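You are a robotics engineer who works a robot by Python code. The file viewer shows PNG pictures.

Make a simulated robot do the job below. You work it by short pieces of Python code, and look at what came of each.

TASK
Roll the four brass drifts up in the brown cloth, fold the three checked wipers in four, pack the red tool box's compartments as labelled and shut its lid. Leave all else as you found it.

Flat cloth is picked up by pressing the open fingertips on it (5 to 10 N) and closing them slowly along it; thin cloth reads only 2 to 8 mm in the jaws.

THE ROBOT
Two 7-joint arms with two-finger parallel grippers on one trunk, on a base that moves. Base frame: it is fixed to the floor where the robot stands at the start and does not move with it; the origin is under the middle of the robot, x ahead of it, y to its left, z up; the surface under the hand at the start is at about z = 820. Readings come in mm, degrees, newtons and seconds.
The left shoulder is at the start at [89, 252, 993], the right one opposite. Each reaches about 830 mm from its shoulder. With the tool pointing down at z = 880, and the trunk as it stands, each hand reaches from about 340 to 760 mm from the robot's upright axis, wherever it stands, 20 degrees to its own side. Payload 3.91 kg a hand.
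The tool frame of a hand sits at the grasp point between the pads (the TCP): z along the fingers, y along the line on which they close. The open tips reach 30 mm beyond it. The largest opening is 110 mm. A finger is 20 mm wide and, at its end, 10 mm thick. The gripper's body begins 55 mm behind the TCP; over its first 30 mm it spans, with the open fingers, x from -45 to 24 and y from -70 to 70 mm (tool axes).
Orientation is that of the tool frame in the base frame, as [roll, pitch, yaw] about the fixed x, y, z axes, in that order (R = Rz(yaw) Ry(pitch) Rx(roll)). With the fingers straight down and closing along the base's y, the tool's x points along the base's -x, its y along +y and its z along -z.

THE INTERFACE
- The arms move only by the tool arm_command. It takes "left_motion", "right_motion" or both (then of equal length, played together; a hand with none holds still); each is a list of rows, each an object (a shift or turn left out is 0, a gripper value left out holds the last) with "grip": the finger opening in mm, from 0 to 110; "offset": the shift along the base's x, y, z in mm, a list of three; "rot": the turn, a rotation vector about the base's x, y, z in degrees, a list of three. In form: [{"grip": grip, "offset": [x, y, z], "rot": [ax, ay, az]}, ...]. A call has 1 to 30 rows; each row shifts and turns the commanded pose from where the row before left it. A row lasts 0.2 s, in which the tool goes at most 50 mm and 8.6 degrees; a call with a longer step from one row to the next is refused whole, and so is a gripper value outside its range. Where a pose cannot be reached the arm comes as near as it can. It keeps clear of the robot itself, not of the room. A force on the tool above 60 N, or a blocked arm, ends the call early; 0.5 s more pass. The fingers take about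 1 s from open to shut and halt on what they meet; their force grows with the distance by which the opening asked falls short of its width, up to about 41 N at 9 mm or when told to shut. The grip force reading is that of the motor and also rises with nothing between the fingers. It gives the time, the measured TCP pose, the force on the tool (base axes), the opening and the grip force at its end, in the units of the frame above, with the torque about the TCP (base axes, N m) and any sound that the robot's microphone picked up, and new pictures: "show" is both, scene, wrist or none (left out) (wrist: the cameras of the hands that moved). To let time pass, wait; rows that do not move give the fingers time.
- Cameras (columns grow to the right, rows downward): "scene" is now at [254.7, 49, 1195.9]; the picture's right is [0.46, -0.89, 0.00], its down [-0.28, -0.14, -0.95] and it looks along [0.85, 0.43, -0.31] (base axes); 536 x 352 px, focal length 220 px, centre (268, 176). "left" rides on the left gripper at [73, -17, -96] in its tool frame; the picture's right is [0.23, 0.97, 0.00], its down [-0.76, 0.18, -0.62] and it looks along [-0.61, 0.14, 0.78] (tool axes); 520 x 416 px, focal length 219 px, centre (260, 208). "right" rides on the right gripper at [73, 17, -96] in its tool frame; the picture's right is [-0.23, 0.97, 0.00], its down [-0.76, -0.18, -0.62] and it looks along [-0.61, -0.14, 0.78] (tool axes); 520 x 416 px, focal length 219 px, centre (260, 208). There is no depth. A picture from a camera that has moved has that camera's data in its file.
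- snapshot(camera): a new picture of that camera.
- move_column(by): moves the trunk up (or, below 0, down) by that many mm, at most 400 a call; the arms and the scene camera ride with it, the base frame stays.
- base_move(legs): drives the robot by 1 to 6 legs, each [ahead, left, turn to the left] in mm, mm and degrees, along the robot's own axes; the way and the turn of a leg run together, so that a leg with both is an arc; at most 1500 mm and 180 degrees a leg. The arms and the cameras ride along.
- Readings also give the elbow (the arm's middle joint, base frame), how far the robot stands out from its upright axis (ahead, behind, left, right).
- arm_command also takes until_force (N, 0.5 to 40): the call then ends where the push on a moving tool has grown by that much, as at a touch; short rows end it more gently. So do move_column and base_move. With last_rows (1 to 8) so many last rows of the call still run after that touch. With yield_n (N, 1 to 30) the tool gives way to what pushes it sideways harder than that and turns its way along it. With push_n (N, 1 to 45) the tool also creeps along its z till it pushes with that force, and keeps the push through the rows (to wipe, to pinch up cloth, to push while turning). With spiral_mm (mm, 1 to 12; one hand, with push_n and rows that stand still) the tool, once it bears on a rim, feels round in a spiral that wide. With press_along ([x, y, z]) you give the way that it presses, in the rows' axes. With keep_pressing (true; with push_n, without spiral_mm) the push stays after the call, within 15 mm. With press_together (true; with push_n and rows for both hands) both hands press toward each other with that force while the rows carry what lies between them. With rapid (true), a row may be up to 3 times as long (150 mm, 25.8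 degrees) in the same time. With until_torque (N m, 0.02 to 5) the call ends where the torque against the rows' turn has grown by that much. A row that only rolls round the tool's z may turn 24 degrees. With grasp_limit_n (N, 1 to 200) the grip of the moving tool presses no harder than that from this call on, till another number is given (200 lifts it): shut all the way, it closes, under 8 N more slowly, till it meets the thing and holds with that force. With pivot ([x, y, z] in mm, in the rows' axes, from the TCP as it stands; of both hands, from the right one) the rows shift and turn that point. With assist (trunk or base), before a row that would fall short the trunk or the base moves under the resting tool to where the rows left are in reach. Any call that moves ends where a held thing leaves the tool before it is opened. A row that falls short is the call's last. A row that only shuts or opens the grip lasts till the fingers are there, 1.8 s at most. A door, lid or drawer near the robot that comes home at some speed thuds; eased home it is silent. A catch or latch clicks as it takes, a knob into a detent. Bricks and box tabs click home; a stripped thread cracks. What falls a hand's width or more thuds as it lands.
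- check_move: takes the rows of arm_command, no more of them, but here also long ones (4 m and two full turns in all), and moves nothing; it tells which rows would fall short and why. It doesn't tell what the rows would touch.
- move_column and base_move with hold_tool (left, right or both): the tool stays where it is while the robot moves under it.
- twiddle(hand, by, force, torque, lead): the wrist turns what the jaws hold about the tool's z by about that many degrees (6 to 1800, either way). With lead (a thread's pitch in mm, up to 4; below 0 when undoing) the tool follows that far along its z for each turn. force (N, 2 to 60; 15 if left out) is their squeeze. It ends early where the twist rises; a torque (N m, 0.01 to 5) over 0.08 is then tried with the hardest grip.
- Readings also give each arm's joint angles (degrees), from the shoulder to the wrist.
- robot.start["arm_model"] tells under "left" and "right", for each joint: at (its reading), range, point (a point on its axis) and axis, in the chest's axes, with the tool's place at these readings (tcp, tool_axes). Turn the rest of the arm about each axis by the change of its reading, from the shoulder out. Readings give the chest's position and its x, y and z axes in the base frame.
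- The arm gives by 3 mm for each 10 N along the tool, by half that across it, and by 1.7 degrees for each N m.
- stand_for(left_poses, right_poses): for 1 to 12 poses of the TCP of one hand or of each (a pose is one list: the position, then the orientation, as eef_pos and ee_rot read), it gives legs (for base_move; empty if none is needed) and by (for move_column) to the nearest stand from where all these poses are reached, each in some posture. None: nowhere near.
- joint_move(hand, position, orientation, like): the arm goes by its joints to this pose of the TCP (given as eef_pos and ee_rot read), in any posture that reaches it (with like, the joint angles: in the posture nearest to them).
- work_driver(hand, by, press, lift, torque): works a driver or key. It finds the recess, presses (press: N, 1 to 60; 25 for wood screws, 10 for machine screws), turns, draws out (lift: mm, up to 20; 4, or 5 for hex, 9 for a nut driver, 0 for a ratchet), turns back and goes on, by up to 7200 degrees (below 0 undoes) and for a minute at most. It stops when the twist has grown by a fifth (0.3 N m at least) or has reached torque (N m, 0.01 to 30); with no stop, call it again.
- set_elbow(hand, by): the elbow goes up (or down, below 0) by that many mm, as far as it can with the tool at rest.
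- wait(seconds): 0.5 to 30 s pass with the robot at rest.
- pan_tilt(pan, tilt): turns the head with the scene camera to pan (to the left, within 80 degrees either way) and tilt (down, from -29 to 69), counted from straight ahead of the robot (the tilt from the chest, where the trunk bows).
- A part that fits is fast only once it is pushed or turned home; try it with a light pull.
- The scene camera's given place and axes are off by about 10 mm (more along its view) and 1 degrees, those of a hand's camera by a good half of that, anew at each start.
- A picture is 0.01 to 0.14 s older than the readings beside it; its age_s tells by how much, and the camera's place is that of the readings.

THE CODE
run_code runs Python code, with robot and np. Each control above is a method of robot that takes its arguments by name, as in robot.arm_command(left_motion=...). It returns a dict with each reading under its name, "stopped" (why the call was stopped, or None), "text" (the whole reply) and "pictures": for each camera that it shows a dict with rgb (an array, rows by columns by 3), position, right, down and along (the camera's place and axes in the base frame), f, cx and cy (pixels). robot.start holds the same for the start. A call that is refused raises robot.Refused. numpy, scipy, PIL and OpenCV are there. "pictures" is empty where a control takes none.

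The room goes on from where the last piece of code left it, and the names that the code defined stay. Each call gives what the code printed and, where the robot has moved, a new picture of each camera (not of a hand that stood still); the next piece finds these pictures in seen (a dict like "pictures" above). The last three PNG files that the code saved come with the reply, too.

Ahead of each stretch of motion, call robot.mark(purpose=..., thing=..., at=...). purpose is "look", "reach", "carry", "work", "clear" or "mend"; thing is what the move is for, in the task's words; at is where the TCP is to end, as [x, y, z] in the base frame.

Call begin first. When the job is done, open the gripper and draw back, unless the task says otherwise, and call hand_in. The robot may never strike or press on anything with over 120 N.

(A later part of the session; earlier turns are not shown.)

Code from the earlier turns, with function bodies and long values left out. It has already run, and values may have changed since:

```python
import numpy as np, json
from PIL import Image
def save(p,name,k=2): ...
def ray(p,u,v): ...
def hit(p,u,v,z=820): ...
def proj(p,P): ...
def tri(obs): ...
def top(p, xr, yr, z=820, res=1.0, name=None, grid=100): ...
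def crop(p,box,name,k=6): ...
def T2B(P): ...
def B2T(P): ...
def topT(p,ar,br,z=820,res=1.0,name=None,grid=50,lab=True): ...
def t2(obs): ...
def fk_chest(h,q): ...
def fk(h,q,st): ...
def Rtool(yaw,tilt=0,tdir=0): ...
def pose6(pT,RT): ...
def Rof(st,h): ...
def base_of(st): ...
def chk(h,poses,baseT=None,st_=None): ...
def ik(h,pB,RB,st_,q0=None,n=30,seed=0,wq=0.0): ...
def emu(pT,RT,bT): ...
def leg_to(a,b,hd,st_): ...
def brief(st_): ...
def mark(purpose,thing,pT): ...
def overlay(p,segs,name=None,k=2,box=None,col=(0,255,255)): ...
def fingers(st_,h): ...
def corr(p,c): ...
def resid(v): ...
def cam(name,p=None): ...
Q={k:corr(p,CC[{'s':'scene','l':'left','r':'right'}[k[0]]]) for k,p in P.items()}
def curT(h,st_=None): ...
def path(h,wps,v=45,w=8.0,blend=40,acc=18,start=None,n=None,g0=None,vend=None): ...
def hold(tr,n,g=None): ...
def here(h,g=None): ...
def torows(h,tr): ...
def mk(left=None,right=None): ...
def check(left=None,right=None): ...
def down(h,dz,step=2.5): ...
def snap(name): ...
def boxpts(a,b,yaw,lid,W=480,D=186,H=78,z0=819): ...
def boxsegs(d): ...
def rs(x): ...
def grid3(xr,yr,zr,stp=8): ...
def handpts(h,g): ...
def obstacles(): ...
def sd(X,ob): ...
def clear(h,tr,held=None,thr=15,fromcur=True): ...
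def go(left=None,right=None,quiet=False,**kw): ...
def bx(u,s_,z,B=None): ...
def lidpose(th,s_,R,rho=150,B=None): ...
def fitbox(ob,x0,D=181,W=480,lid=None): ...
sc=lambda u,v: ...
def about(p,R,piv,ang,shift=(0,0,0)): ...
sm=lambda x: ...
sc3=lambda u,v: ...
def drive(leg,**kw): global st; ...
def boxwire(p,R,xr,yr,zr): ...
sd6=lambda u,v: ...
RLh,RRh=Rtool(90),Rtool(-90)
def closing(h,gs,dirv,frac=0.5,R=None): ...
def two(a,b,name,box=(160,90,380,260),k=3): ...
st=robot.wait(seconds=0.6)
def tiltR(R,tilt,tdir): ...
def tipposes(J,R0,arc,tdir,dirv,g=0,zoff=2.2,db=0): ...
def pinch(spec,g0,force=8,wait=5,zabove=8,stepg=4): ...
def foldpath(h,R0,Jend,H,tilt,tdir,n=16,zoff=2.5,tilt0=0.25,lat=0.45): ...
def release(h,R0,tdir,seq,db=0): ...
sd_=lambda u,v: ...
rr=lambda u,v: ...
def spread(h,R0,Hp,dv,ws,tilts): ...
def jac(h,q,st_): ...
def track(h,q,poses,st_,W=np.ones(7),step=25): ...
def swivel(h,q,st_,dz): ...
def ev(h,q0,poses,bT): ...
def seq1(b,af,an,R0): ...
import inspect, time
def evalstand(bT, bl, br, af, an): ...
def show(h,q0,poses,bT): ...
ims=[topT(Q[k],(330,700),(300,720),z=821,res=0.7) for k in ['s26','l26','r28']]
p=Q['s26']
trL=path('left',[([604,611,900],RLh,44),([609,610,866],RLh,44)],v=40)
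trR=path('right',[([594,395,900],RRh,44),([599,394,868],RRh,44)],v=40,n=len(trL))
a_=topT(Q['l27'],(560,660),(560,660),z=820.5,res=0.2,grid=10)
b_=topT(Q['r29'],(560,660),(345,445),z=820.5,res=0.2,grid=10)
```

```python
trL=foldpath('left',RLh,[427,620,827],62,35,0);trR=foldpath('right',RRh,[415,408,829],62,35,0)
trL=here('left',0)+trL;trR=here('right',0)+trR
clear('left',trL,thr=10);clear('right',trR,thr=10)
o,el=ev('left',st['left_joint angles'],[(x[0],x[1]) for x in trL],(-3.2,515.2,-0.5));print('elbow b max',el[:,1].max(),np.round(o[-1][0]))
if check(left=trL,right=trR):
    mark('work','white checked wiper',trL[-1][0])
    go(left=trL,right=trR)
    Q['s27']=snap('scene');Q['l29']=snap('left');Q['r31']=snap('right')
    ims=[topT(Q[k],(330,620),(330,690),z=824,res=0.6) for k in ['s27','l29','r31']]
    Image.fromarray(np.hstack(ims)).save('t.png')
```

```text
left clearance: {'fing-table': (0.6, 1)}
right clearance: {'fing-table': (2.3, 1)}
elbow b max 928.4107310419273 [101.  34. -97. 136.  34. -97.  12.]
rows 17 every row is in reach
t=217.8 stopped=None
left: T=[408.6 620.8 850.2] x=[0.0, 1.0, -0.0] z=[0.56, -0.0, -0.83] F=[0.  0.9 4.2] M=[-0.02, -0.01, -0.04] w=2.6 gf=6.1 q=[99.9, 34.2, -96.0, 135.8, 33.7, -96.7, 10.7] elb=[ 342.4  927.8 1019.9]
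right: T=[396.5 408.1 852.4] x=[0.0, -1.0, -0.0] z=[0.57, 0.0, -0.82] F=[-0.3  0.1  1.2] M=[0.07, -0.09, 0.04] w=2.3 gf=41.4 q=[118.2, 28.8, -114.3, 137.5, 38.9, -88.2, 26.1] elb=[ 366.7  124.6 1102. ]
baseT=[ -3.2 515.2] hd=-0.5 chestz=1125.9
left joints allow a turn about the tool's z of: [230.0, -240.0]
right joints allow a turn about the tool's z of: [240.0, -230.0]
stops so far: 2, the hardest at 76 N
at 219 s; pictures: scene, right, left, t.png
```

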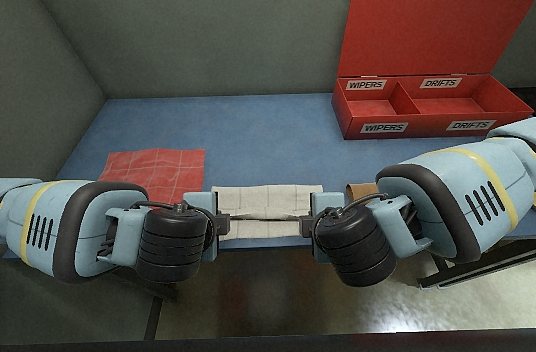

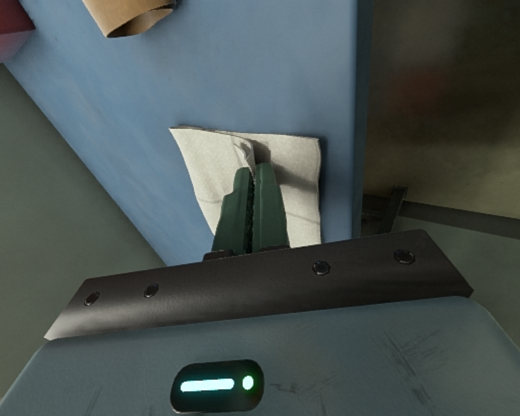

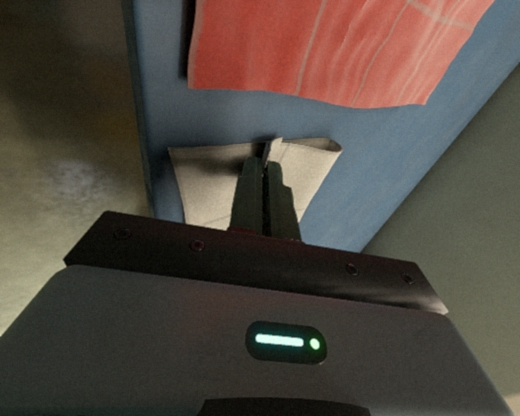

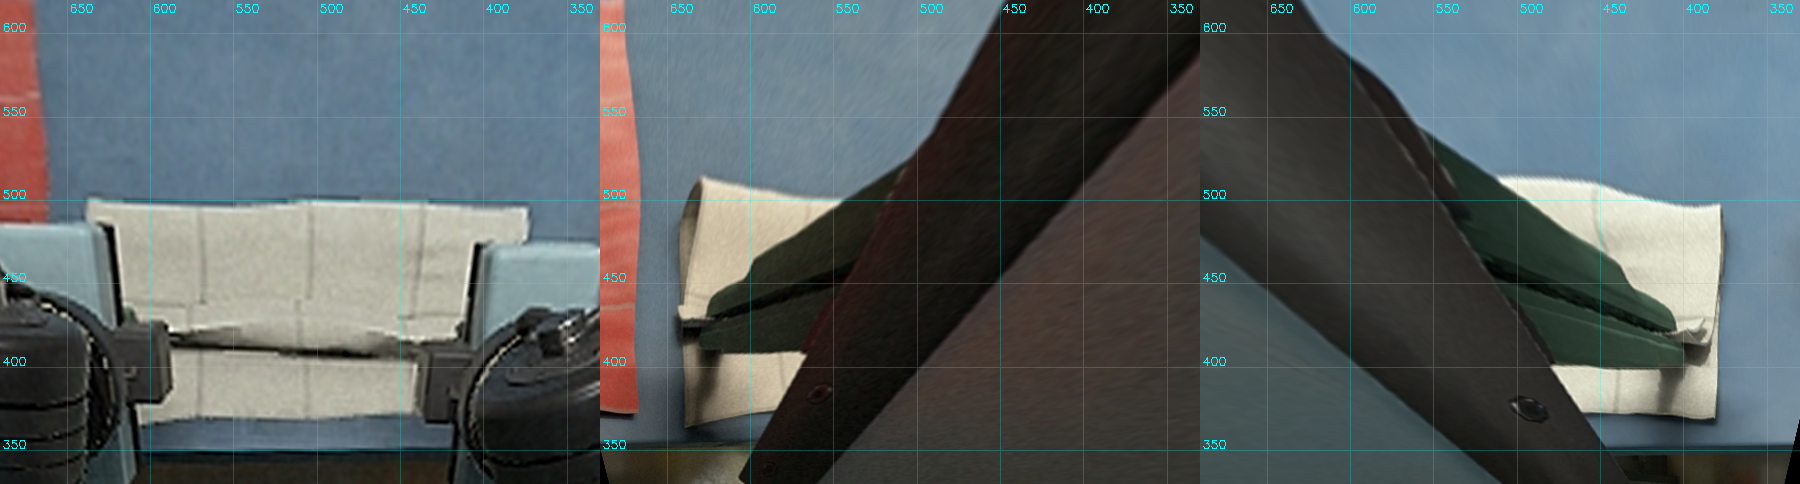

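```python
SEQ1=[(0,13,35,0),(1,16,34,14),(4,18,32,24),(12,17,27,24),(23,14.5,20,24),(35,12,13,24),(47,10.3,8,24),(57,10.3,5,24),(64,17,3,24),(65,33,0,24),(57,58,0,24)]
trL=release('left',RLh,0,SEQ1);trR=release('right',RRh,0,SEQ1)
o,el=ev('left',st['left_joint angles'],[(x[0],x[1]) for x in trL],(-3.2,515.2,-0.5));print('elbow b max',el[:,1].max(),np.round(o[-1][0]))
if check(left=trL,right=trR):
    mark('clear','white checked wiper',trL[-1][0])
    go(left=trL,right=trR)
    Q['s28']=snap('scene');Q['l30']=snap('left');Q['r32']=snap('right')
    ims=[topT(Q[k],(330,620),(330,690),z=824,res=0.6) for k in ['s28','l30','r32']]
    Image.fromarray(np.hstack(ims)).save('t.png')
```

```text
elbow b max 929.112949795085 [105.  34. -80. 128.  82. -99.   3.]
rows 11 every row is in reach
t=225.2 stopped=None
left: T=[368.  620.5 904.6] x=[0.0, 1.0, 0.01] z=[0.01, 0.01, -1.0] F=[0.3 0.3 0.2] M=[-0.06, 0.02, 0.0] w=23.8 gf=0.1 q=[105.5, 33.8, -80.6, 127.8, 82.4, -98.6, 2.9] elb=[ 353.5  924.9 1054.1]
right: T=[356.4 407.8 906.8] x=[-0.01, -1.0, 0.01] z=[-0.0, -0.01, -1.0] F=[ 0.1 -0.4  0. ] M=[0.06, 0.04, 0.01] w=24.4 gf=0.0 q=[125.0, 33.1, -100.4, 129.3, 89.9, -81.5, 5.6] elb=[ 354.9  104.4 1144. ]
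baseT=[ -3.2 515.1] hd=-0.5 chestz=1125.6
left joints allow a turn about the tool's z of: [170.0, -170.0]
right joints allow a turn about the tool's z of: [160.0, -170.0]
stops so far: 2, the hardest at 76 N
at 225 s; pictures: scene, right, left, t.png
```

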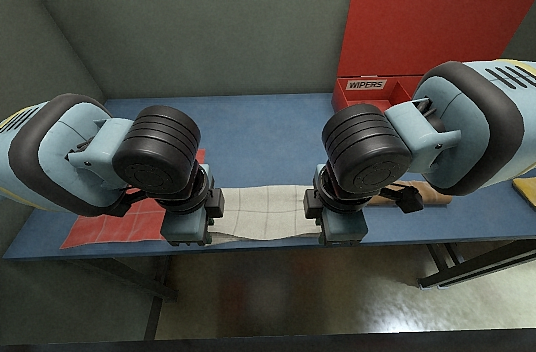

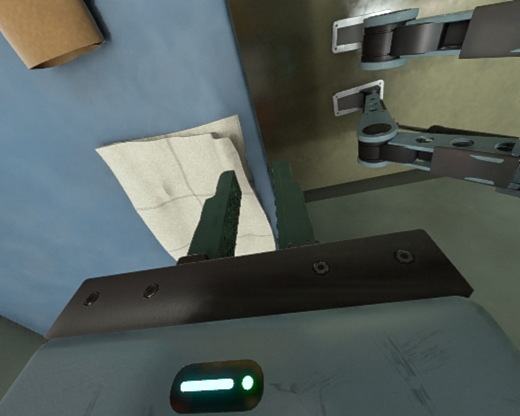

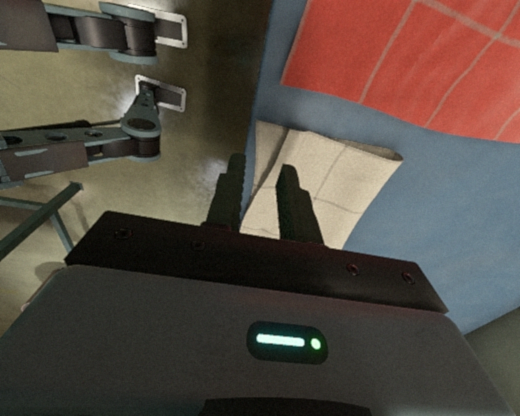

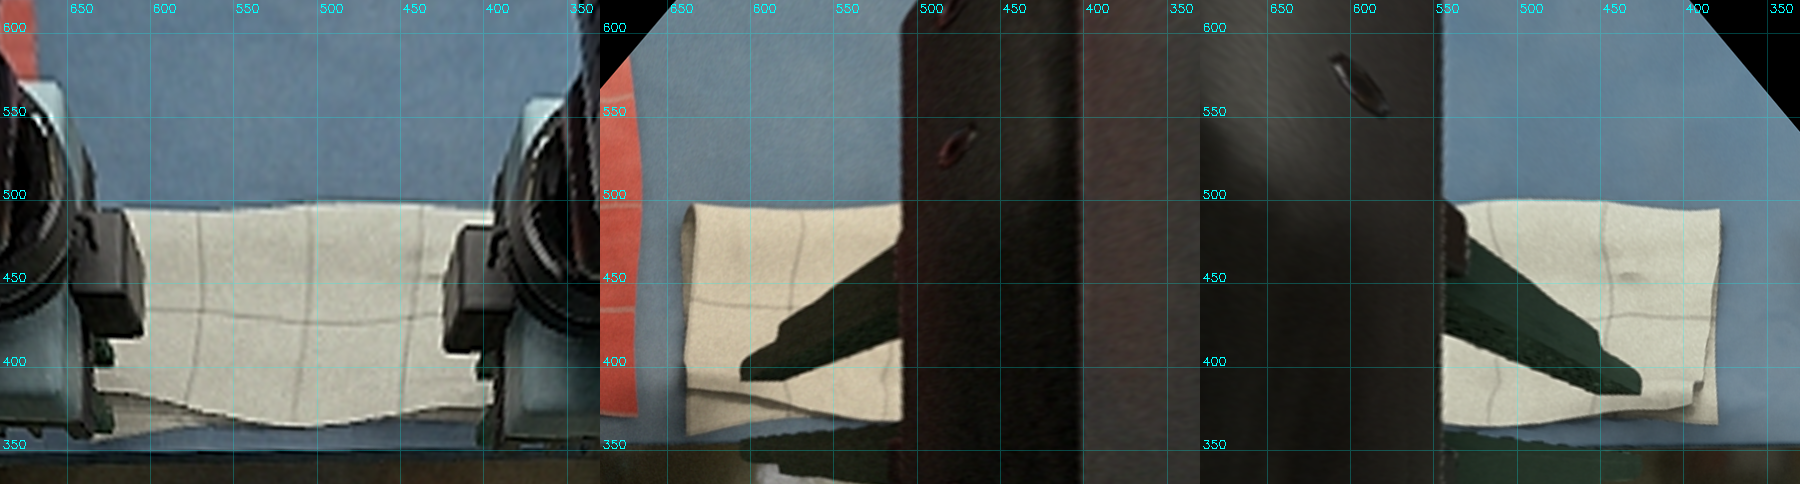

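```python
a_=Image.fromarray(Q['l30']['rgb']).crop((220,100,340,220)).resize((720,720),Image.LANCZOS)
b_=Image.fromarray(Q['r32']['rgb']).crop((170,95,290,215)).resize((720,720),Image.LANCZOS)
Image.fromarray(np.hstack([np.array(a_),np.array(b_)])).save('t.png')
Image.fromarray(Q['s28']['rgb']).crop((180,170,360,260)).resize((1260,630),Image.LANCZOS).save('s.png')
```

```text
at 225 s; pictures: t.png, s.png
```

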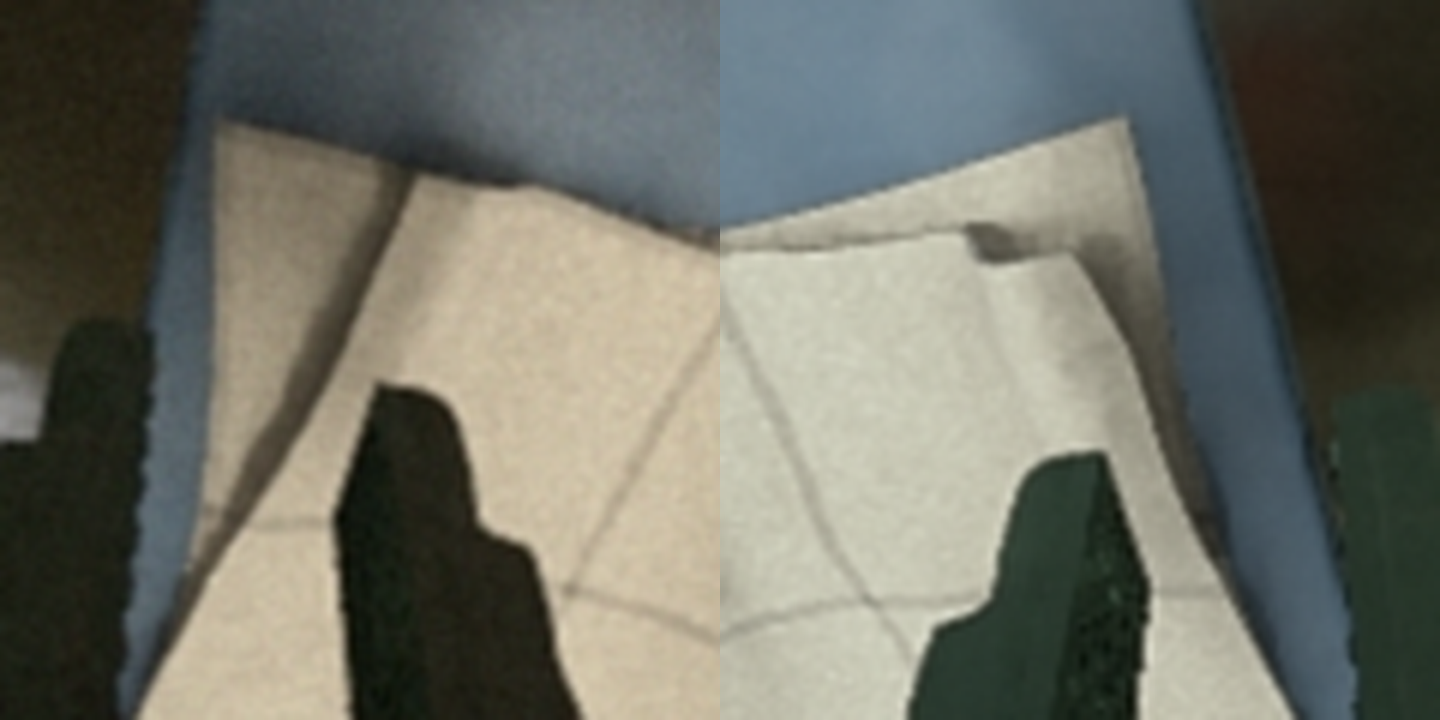

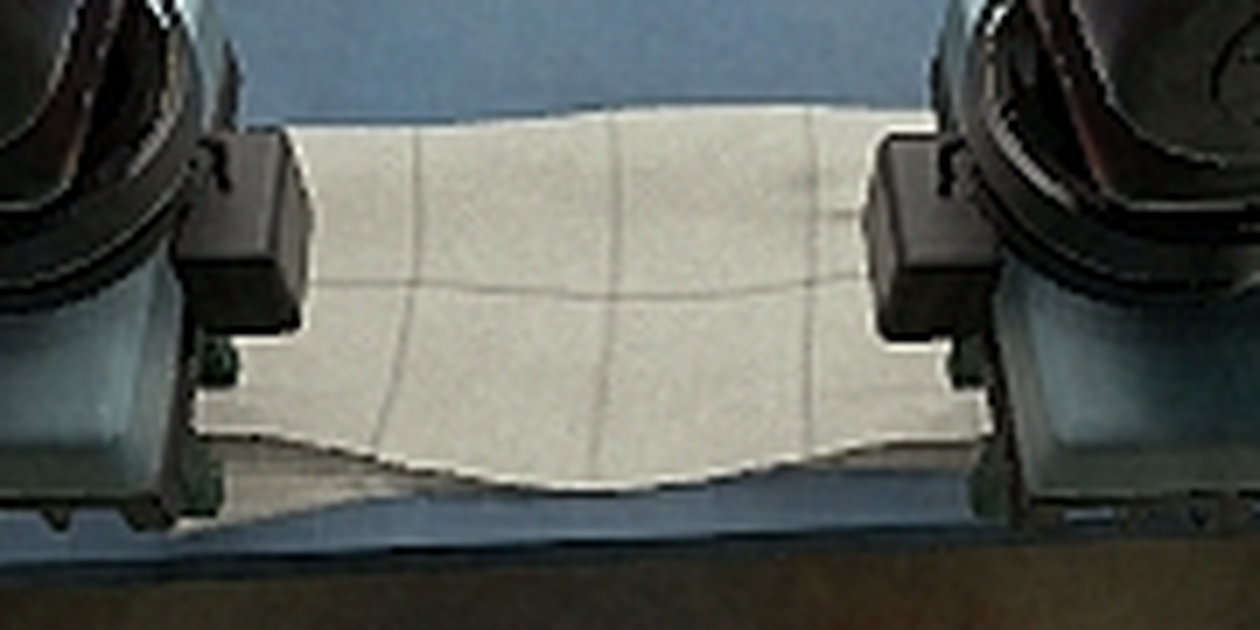

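```python
bT=(-3.2,515.2,-0.5)
def seq2(a,b0,b1,R0,tilt=35): return [([a,b0,880],R0),([a,b0,850],R0),([a,(b0+b1)/2,910],tiltR(R0,tilt*.4,90)),([a,b1-17,856],tiltR(R0,tilt,90)),([a,b1-60,862],R0)]
R180=Rtool(180)
for t in (35,25):
    print('left',t);show('left',st['left_joint angles'],seq2(433,607,437,R180,t),bT)
print('right');show('right',st['right_joint angles'],seq2(433,603,433,R180),bT)
print('park');show('left',st['left_joint angles'],[([620,690,1000],Rtool(55)),([620,690,1060],Rtool(55))],bT)
```

```text
left 35
    [100.  30. -77. 113.  77. -99.  81.] [ 358.  904. 1028.] 16 0.0
    [ 97.  30. -79. 112.  73. -97.  80.] [ 353.  904. 1014.] 18 0.0
    [ 107.    8.  -82.   97.   79. -112.   88.] [ 395.  780. 1056.] 3 0.0
    [ 106.  -23.  -96.   56.   75. -118.   79.] [ 353.  606. 1053.] -3 0.0
    [102.  -9. -83.  77.  72. -96.  85.] [ 378.  680. 1032.] 14 0.0
left 25
    [100.  30. -77. 113.  77. -99.  81.] [ 358.  904. 1028.] 16 0.0
    [ 97.  30. -79. 112.  73. -97.  80.] [ 353.  904. 1014.] 18 0.0
    [ 106.   10.  -80.  100.   79. -109.   88.] [ 394.  792. 1052.] 6 0.0
    [ 106.  -16.  -91.   66.   75. -112.   83.] [ 369.  641. 1048.] 3 0.0
    [102.  -9. -83.  77.  72. -96.  85.] [ 378.  680. 1030.] 14 0.0
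right
    [119.  -2. -99.  87.  91. -81.  88.] [ 394.  300. 1118.] 21 0.01
    [ 117.   -2. -102.   86.   89.  -78.   88.] [ 394.  303. 1102.] 21 0.0
    [119.  21. -95. 108.  90. -71.  86.] [ 383.  168. 1120.] 36 0.0
    [105.  48. -93. 117.  91. -50.  63.] [ 299.   33. 1060.] 27 0.0
    [ 119.   37. -102.  116.   85.  -79.   79.] [ 344.   83. 1112.] 28 0.0
park
    [ 119.   25.  -77.   69.   86. -102.  -81.] [ 382.  877. 1127.] 13 0.0
    [ 125.   23.  -76.   64.   88. -107.  -83.] [ 383.  866. 1159.] 8 0.01
at 225 s; pictures: none, as the robot has not moved
```

```python
trR=path('right',[([425,575,900],Rtool(190),46),([433,603,868],R180,46)],v=45,w=8.3)
trL=path('left',[([620,690,1000],Rtool(70),90)],v=46)
def hh(trL,trR):
    n=max(len(trL),len(trR));A=trL+hold(trL,n-len(trL));B=trR+hold(trR,n-len(trR));out=[]
    for (p,R,g),(p2,R2,g2) in zip(A,B):
        X=np.vstack(list(handpts('left',g).values()))@R.T+p;Y=np.vstack(list(handpts('right',g2).values()))@R2.T+p2
        out.append(round(float(cKDTree(X).query(Y)[0].min())))
    return out
from scipy.spatial import cKDTree
print(hh(trL,trR));clear('left',trL);clear('right',trR)
o,el=ev('left',st['left_joint angles'],[(x[0],x[1]) for x in trL],bT);print('elbow b max',el[:,1].max())
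if check(left=trL,right=trR) and el[:,1].max()<935:
    mark('reach','white checked wiper',[433,603,850])
    go(left=trL,right=trR)
    Q['s29']=snap('scene');Q['r33']=snap('right');Q['l31']=snap('left')
    ims=[topT(Q[k],(340,530),(540,690),z=823,res=0.3,grid=10) for k in ['r33','l31']]
    Image.fromarray(np.hstack(ims)).save('t.png')
```

```text
[80, 77, 78, 84, 95, 112, 127, 131, 121, 105, 91, 76, 65, 61]
left clearance: {}
right clearance: {}
elbow b max 932.6140624976408
rows 14 every row is in reach
t=228.5 stopped=None
left: T=[ 620.3  689.9 1000.3] x=[0.34, 0.94, -0.0] z=[-0.0, -0.0, -1.0] F=[0.  0.4 0.2] M=[-0.05, -0.02, 0.0] w=91.1 gf=0.1 q=[118.7, 24.3, -76.9, 67.7, 85.3, -102.3, -66.5] elb=[ 381.7  874.7 1127.1]
right: T=[434.4 602.6 867.3] x=[-1.0, 0.0, -0.0] z=[0.0, 0.01, -1.0] F=[ 0.3 -0.3  0. ] M=[0.03, 0.05, 0.0] w=46.2 gf=0.1 q=[118.2, -1.8, -100.3, 86.7, 90.3, -79.4, 88.2] elb=[ 394.4  300.6 1112.1]
baseT=[ -3.2 515.1] hd=-0.5 chestz=1127.9
left joints allow a turn about the tool's z of: [100.0, -240.0]
right joints allow a turn about the tool's z of: [80.0, -260.0]
stops so far: 2, the hardest at 76 N
at 228 s; pictures: scene, right, left, t.png
```

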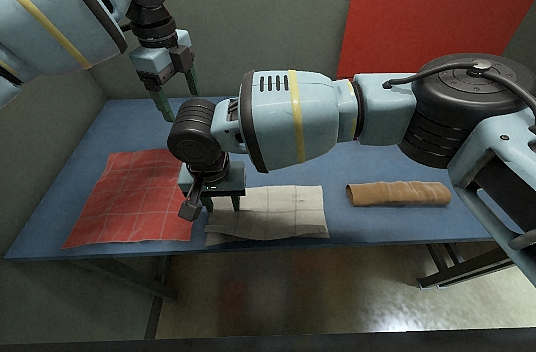

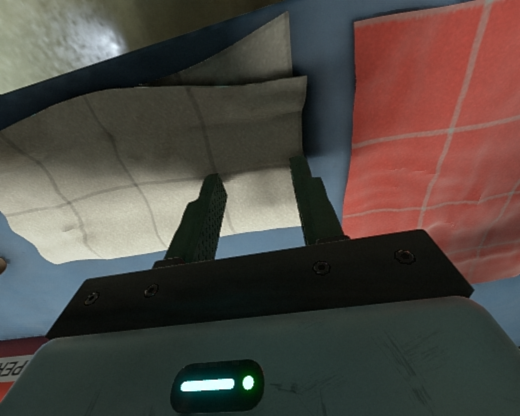

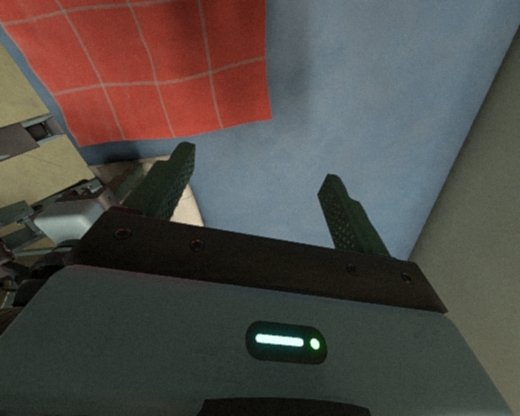

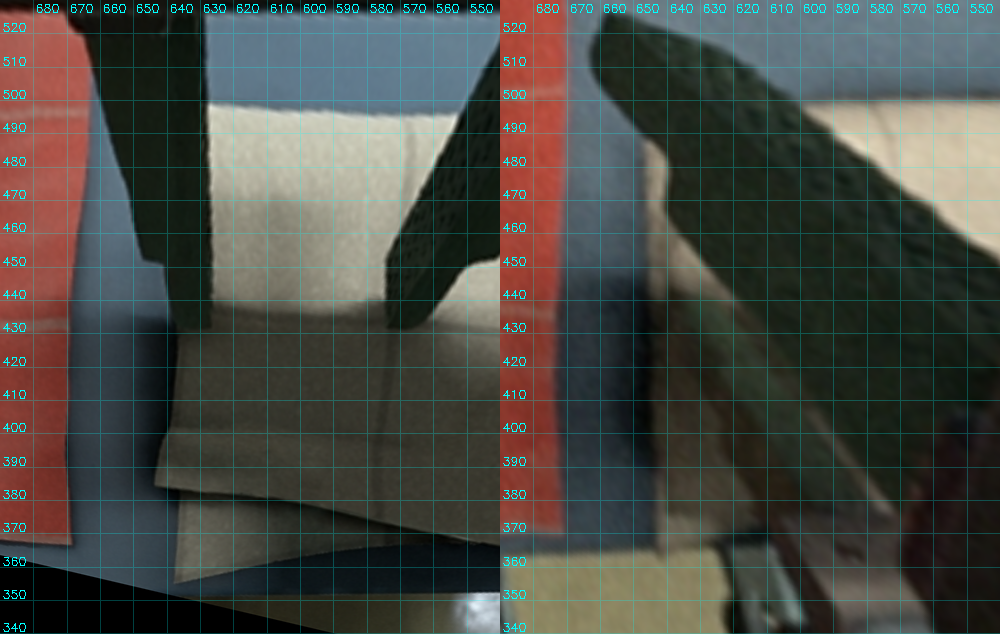

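```python
mark('work','white checked wiper',[433,584,851])
pinch({'right':((433,604.5),R180,(0,-1,0))},46,force=9,zabove=9)
Q['r34']=snap('right');crop(Q['r34'],(150,10,370,260),'t.png',3)
```

```text
t=232.7 stopped=None
left: T=[ 619.8  690.1 1000.4] x=[0.34, 0.94, -0.0] z=[-0.0, -0.0, -1.0] F=[0.2 0.3 0.3] M=[-0.06, 0.01, 0.0] w=91.1 gf=0.1 q=[118.7, 24.3, -76.9, 67.7, 85.3, -102.3, -66.5] elb=[ 381.7  874.7 1127.1]
right: T=[432.3 585.7 851.6] x=[-1.0, -0.01, -0.01] z=[0.01, 0.01, -1.0] F=[-0.6  2.3  8.4] M=[0.09, 0.11, 0.0] w=5.6 gf=4.6 q=[116.7, 1.0, -101.3, 89.8, 88.0, -78.3, 88.3] elb=[ 395.4  283.7 1103.1]
baseT=[ -3.2 515.2] hd=-0.5 chestz=1127.9
right joints allow a turn about the tool's z of: [80.0, -260.0]
stops so far: 2, the hardest at 76 N
at 233 s; pictures: scene, right, t.png
```

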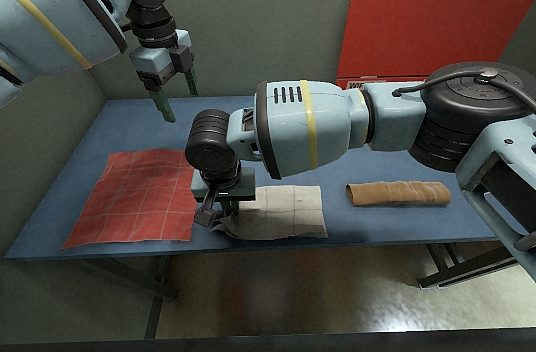

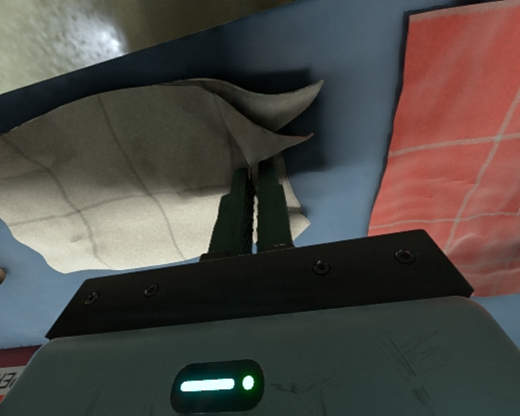

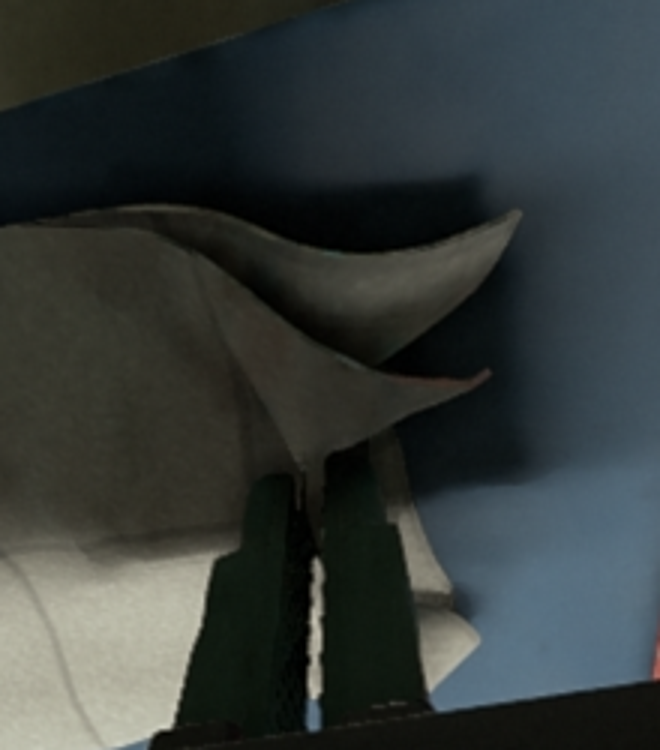

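```python
trR=here('right',0)+foldpath('right',R180,[434,432,831],58,35,90)
clear('right',trR,thr=10)
if check(right=trR):
    mark('work','white checked wiper',trR[-1][0])
    go(right=trR)
    Q['s30']=snap('scene');Q['r35']=snap('right');Q['l32']=snap('left')
    ims=[topT(Q[k],(340,530),(340,560),z=826,res=0.4,grid=20) for k in ['s30','r35','l32']]
    Image.fromarray(np.hstack(ims)).save('t.png')
```

```text
right clearance: {'fing-table': (3.5, 1)}
rows 17 every row is in reach
t=236.6 stopped=None
left: T=[ 620.3  690.3 1000.1] x=[0.34, 0.94, -0.0] z=[-0.0, -0.0, -1.0] F=[-0.2  0.3  0.5] M=[-0.04, -0.04, 0.0] w=91.1 gf=0.0 q=[119.0, 24.3, -76.7, 67.8, 85.4, -102.6, -66.5] elb=[ 381.6  874.9 1124.9]
right: T=[434.7 412.2 854.6] x=[-1.0, 0.0, 0.01] z=[-0.0, 0.56, -0.83] F=[-0.5  0.5  0.5] M=[0.07, 0.03, -0.02] w=3.0 gf=41.1 q=[104.2, 48.4, -91.6, 116.3, 91.3, -51.8, 62.6] elb=[ 297.1   32.3 1054.9]
baseT=[ -3.2 515.2] hd=-0.5 chestz=1125.5
right joints allow a turn about the tool's z of: [110.0, -230.0]
stops so far: 2, the hardest at 76 N
at 237 s; pictures: scene, right, t.png
```

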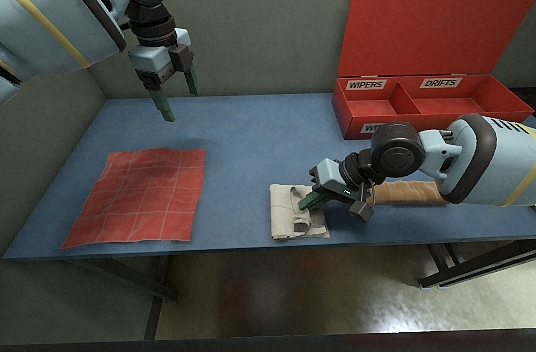

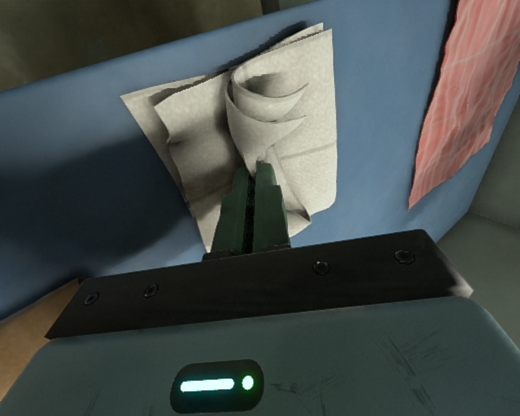

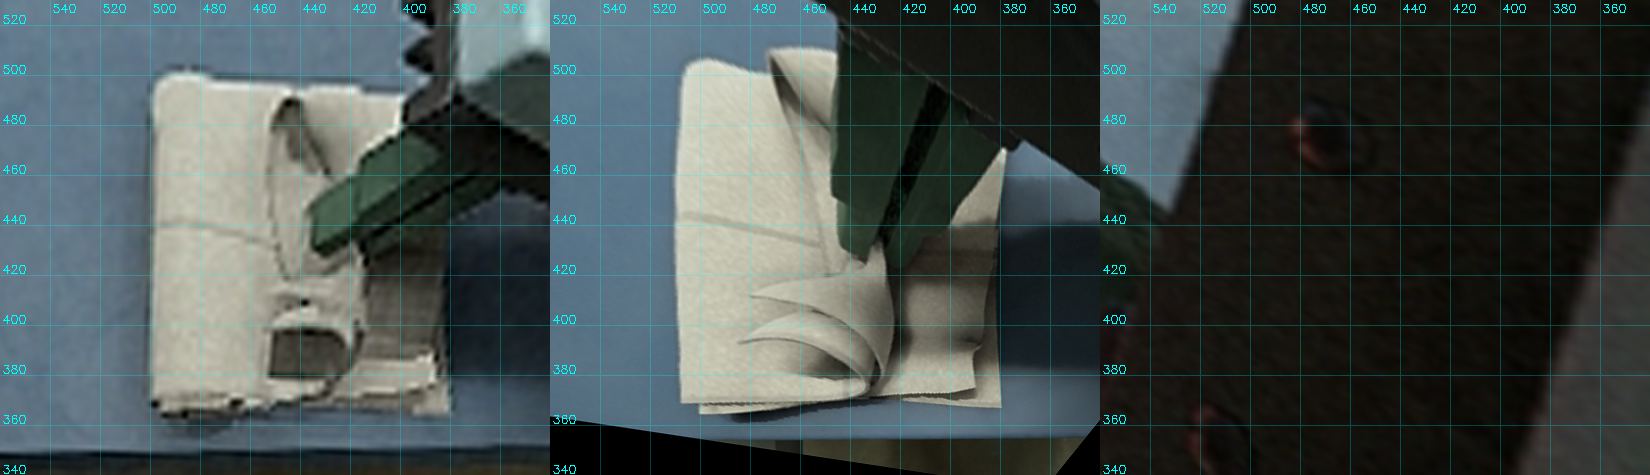

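```python
SEQ3=[(0,13,35,0),(1,15,35,14),(5,20,35,22),(14,31,33,22),(16,43,26,22),(6,52,17.5,20),(-12,54,9,16),(-28,52,2,13),(-33,50,0,13)]
trR=release('right',R180,90,SEQ3)
clear('right',trR,thr=10)
if check(right=trR):
    mark('work','white checked wiper',trR[-1][0])
    go(right=trR)
    Q['s31']=snap('scene');Q['r36']=snap('right')
    ims=[topT(Q[k],(340,530),(340,560),z=826,res=0.35,grid=20) for k in ['s31','r36']]
    Image.fromarray(np.hstack(ims)).save('t.png')
```

```text
right clearance: {'fing-table': (6.5, 2)}
rows 9 every row is in reach
t=238.9 stopped=None
left: T=[ 620.3  689.7 1000. ] x=[0.34, 0.94, -0.0] z=[-0.0, -0.0, -1.0] F=[0.  0.4 0.5] M=[-0.07, -0.01, 0.0] w=91.1 gf=0.2 q=[119.0, 24.3, -76.7, 67.8, 85.4, -102.6, -66.5] elb=[ 381.6  874.9 1124.9]
right: T=[434.5 462.8 898.3] x=[-1.0, -0.0, 0.01] z=[-0.01, -0.0, -1.0] F=[ 0.2 -0.2 -0.1] M=[0.02, 0.05, 0.0] w=12.9 gf=0.0 q=[121.0, 22.2, -97.5, 108.2, 90.4, -83.3, 85.4] elb=[ 380.8  161.8 1124.9]
baseT=[ -3.2 515.1] hd=-0.5 chestz=1125.3
right joints allow a turn about the tool's z of: [80.0, -250.0]
stops so far: 2, the hardest at 76 N
at 239 s; pictures: scene, right, t.png
```

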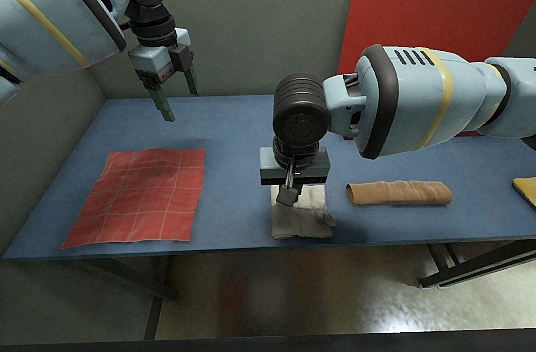

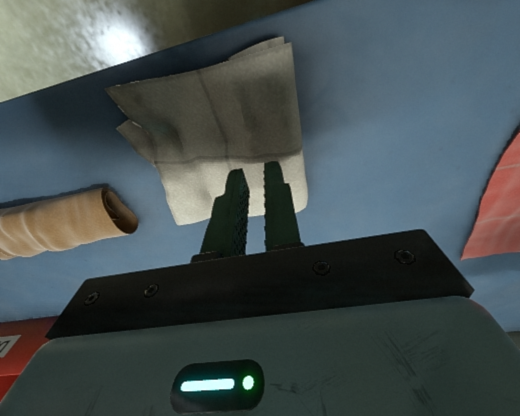

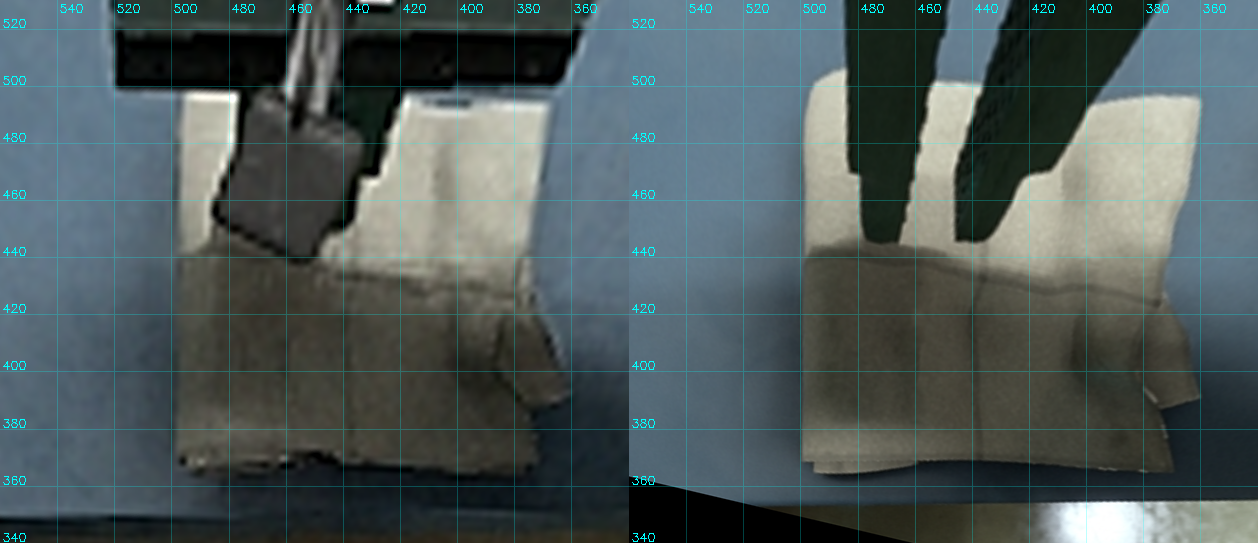

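```python
crop(Q['r36'],(90,25,320,240),'t.png',5)
Image.fromarray(Q['s31']['rgb']).crop((255,170,365,255)).resize((1100,850),Image.LANCZOS).save('s.png')
```

```text
at 239 s; pictures: t.png, s.png
```

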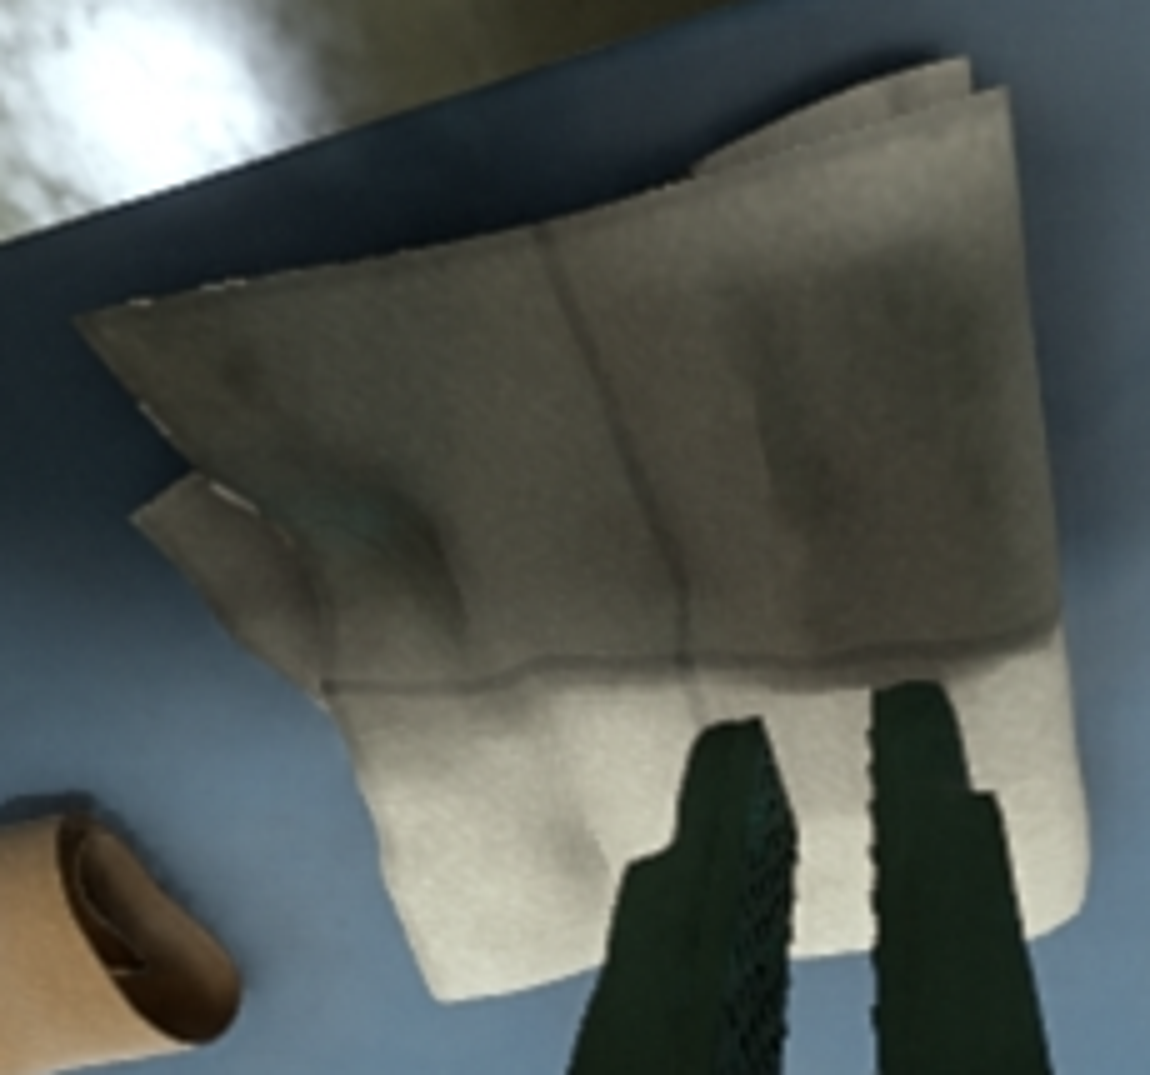

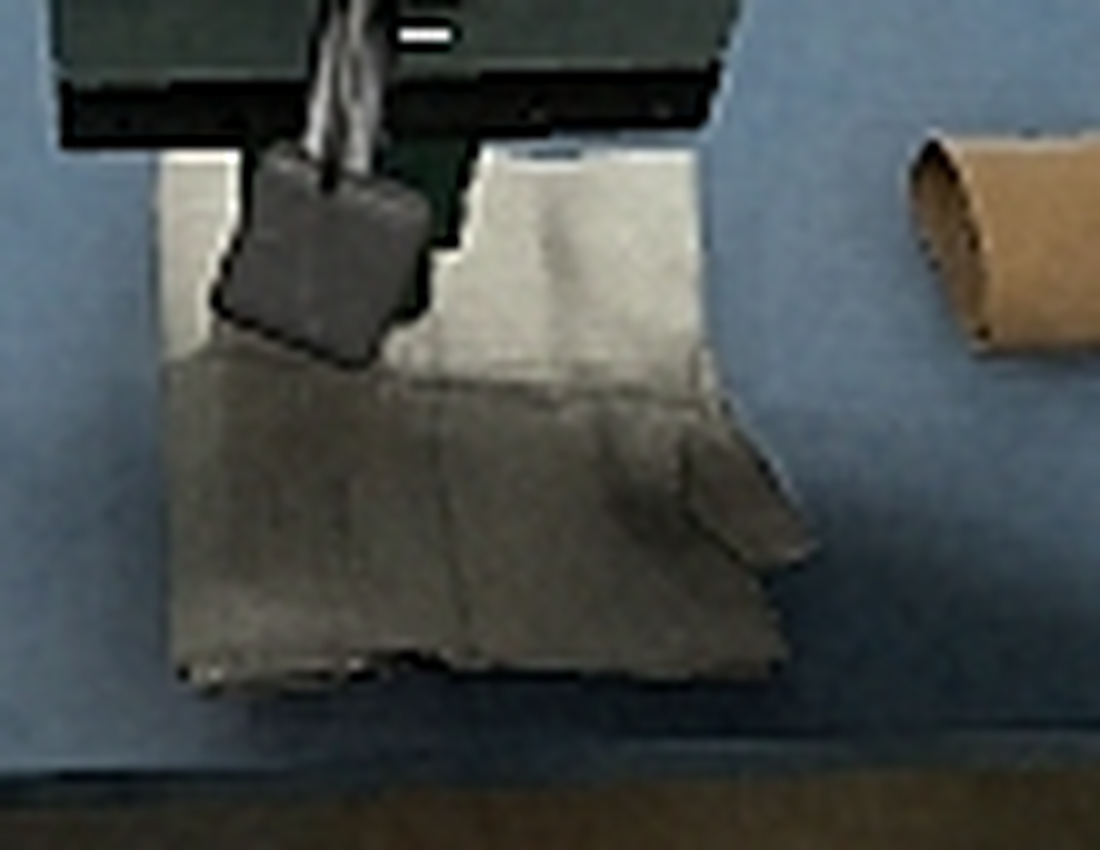

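```python
topT(Q['s30'],(330,700),(470,1050),z=821,res=0.6,name='t.png',grid=50)
def seqF(b,af,an,R0,t=30): return [([af,b,880],R0),([af,b,850],R0),([(af+an)/2,b,915],tiltR(R0,t*.4,0)),([an-30*np.sin(np.radians(t)),b,854],tiltR(R0,t,0)),([an-50,b,870],R0)]
qLn=np.array(st['left_joint angles']);qRn=np.array([118.6,19.5,-101.3,71.2,93.9,-79.3,-39.2])
res=[];t0=time.time()
for hd in (20,25,30,35,40):
  for a in (60,90,120,150):
    for b in (310,330,350,370):
        bT_=(a,b,hd)
        o,el=ev('left',qLn,seqF(756,596,415,RLh),bT_);o2,el2=ev('right',qRn,seqF(546,603,415,RRh),bT_)
        if max(x[3] for x in o+o2)<0.05: res.append((a,b,hd,el[:,1].max(),min(x[2] for x in o),min(x[2] for x in o2),min(x[0][3] for x in o),min(x[0][3] for x in o2)))
for r_ in res:
    if r_[3]<935 and min(r_[4],r_[5])>1 and r_[6]>36: print([int(round(v)) for v in r_])
print(time.time()-t0)
```

```text
[60, 310, 20, 900, 17, 7, 56, 52]
[60, 330, 20, 919, 15, 10, 59, 59]
[90, 310, 20, 900, 12, 4, 68, 61]
[90, 330, 20, 920, 10, 6, 70, 67]
[120, 330, 20, 922, 5, 3, 79, 73]
[60, 310, 25, 894, 21, 12, 44, 62]
[60, 330, 25, 913, 19, 15, 48, 68]
[60, 350, 25, 931, 17, 17, 50, 73]
[90, 310, 25, 896, 16, 9, 59, 69]
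[90, 330, 25, 915, 14, 11, 61, 75]
[90, 350, 25, 934, 12, 13, 64, 80]
[120, 310, 25, 897, 11, 5, 70, 75]
[120, 330, 25, 916, 9, 7, 72, 81]
[150, 310, 25, 898, 7, 1, 79, 81]
[150, 330, 25, 918, 5, 3, 81, 86]
[60, 350, 30, 922, 22, 22, 36, 80]
[90, 310, 30, 888, 20, 13, 48, 77]
[90, 330, 30, 907, 18, 16, 51, 82]
[90, 350, 30, 926, 16, 18, 54, 86]
[120, 310, 30, 890, 16, 10, 61, 82]
[120, 330, 30, 909, 13, 12, 64, 87]
[120, 350, 30, 928, 11, 14, 66, 92]
[150, 310, 30, 892, 11, 5, 72, 87]
[150, 330, 30, 912, 8, 7, 74, 92]
[150, 350, 30, 930, 6, 9, 76, 96]
[90, 330, 35, 897, 23, 21, 37, 88]
[90, 350, 35, 915, 21, 21, 41, 93]
[90, 370, 35, 933, 19, 19, 44, 97]
[120, 310, 35, 880, 20, 14, 51, 89]
[120, 330, 35, 899, 18, 16, 54, 93]
[120, 350, 35, 918, 15, 18, 57, 98]
[150, 310, 35, 884, 15, 10, 63, 94]
[150, 330, 35, 903, 13, 12, 66, 98]
[150, 350, 35, 921, 10, 13, 68, 102]
[120, 310, 40, 869, 20, 19, 36, 95]
[120, 330, 40, 888, 21, 19, 41, 99]
[120, 350, 40, 907, 20, 18, 45, 103]
[120, 370, 40, 925, 18, 15, 48, 107]
[150, 310, 40, 873, 19, 14, 53, 99]
[150, 330, 40, 892, 17, 16, 57, 104]
[150, 350, 40, 910, 15, 17, 59, 108]
[150, 370, 40, 927, 13, 15, 62, 111]
6.854057550430298
at 239 s; pictures: t.png
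```

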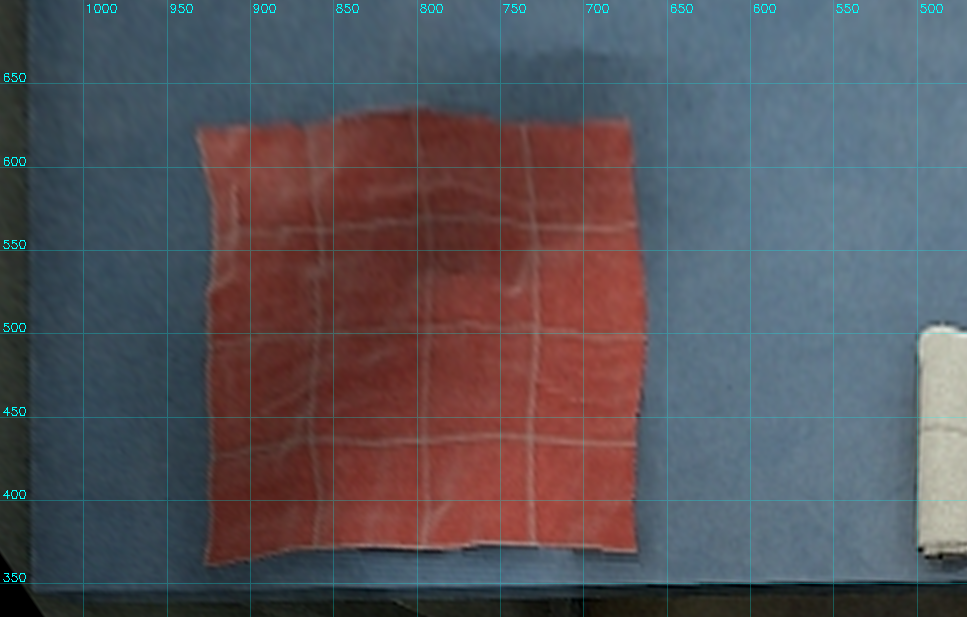

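```python
leg=leg_to(100,330,28,st);print(leg)
mark('reach','red checked wiper',[568,777,1000])
drive(leg)
Q['s32']=snap('scene');Q['l33']=snap('left')
ims=[topT(Q[k],(330,700),(440,960),z=821,res=0.7) for k in ['s32','l33']]
Image.fromarray(np.hstack(ims)).save('t.png')
```

```text
[56.81675673806599, -206.4866132301221, 28.500000000000004]
t=241.4 stopped=None
left: T=[563.7 785.3 999.8] x=[-0.15, 0.99, -0.0] z=[0.0, -0.0, -1.0] F=[-0.4  0.5  0.2] M=[-0.04, -0.06, 0.0] w=91.1 gf=0.0 q=[119.0, 24.3, -76.7, 67.8, 85.4, -102.6, -66.5] elb=[ 266.8  833.3 1124.9]
right: T=[508.8 496.7 898.5] x=[-0.88, -0.48, 0.01] z=[-0.0, -0.0, -1.0] F=[ 0.3  0.2 -0.1] M=[-0.05, 0.04, 0.0] w=12.9 gf=0.0 q=[121.0, 22.4, -97.5, 108.3, 90.3, -83.2, 85.3] elb=[ 605.7  206.2 1125. ]
baseT=[ 97.3 336.1] hd=28.1 chestz=1125.4
stops so far: 2, the hardest at 76 N
at 241 s; pictures: scene, right, left, t.png
```

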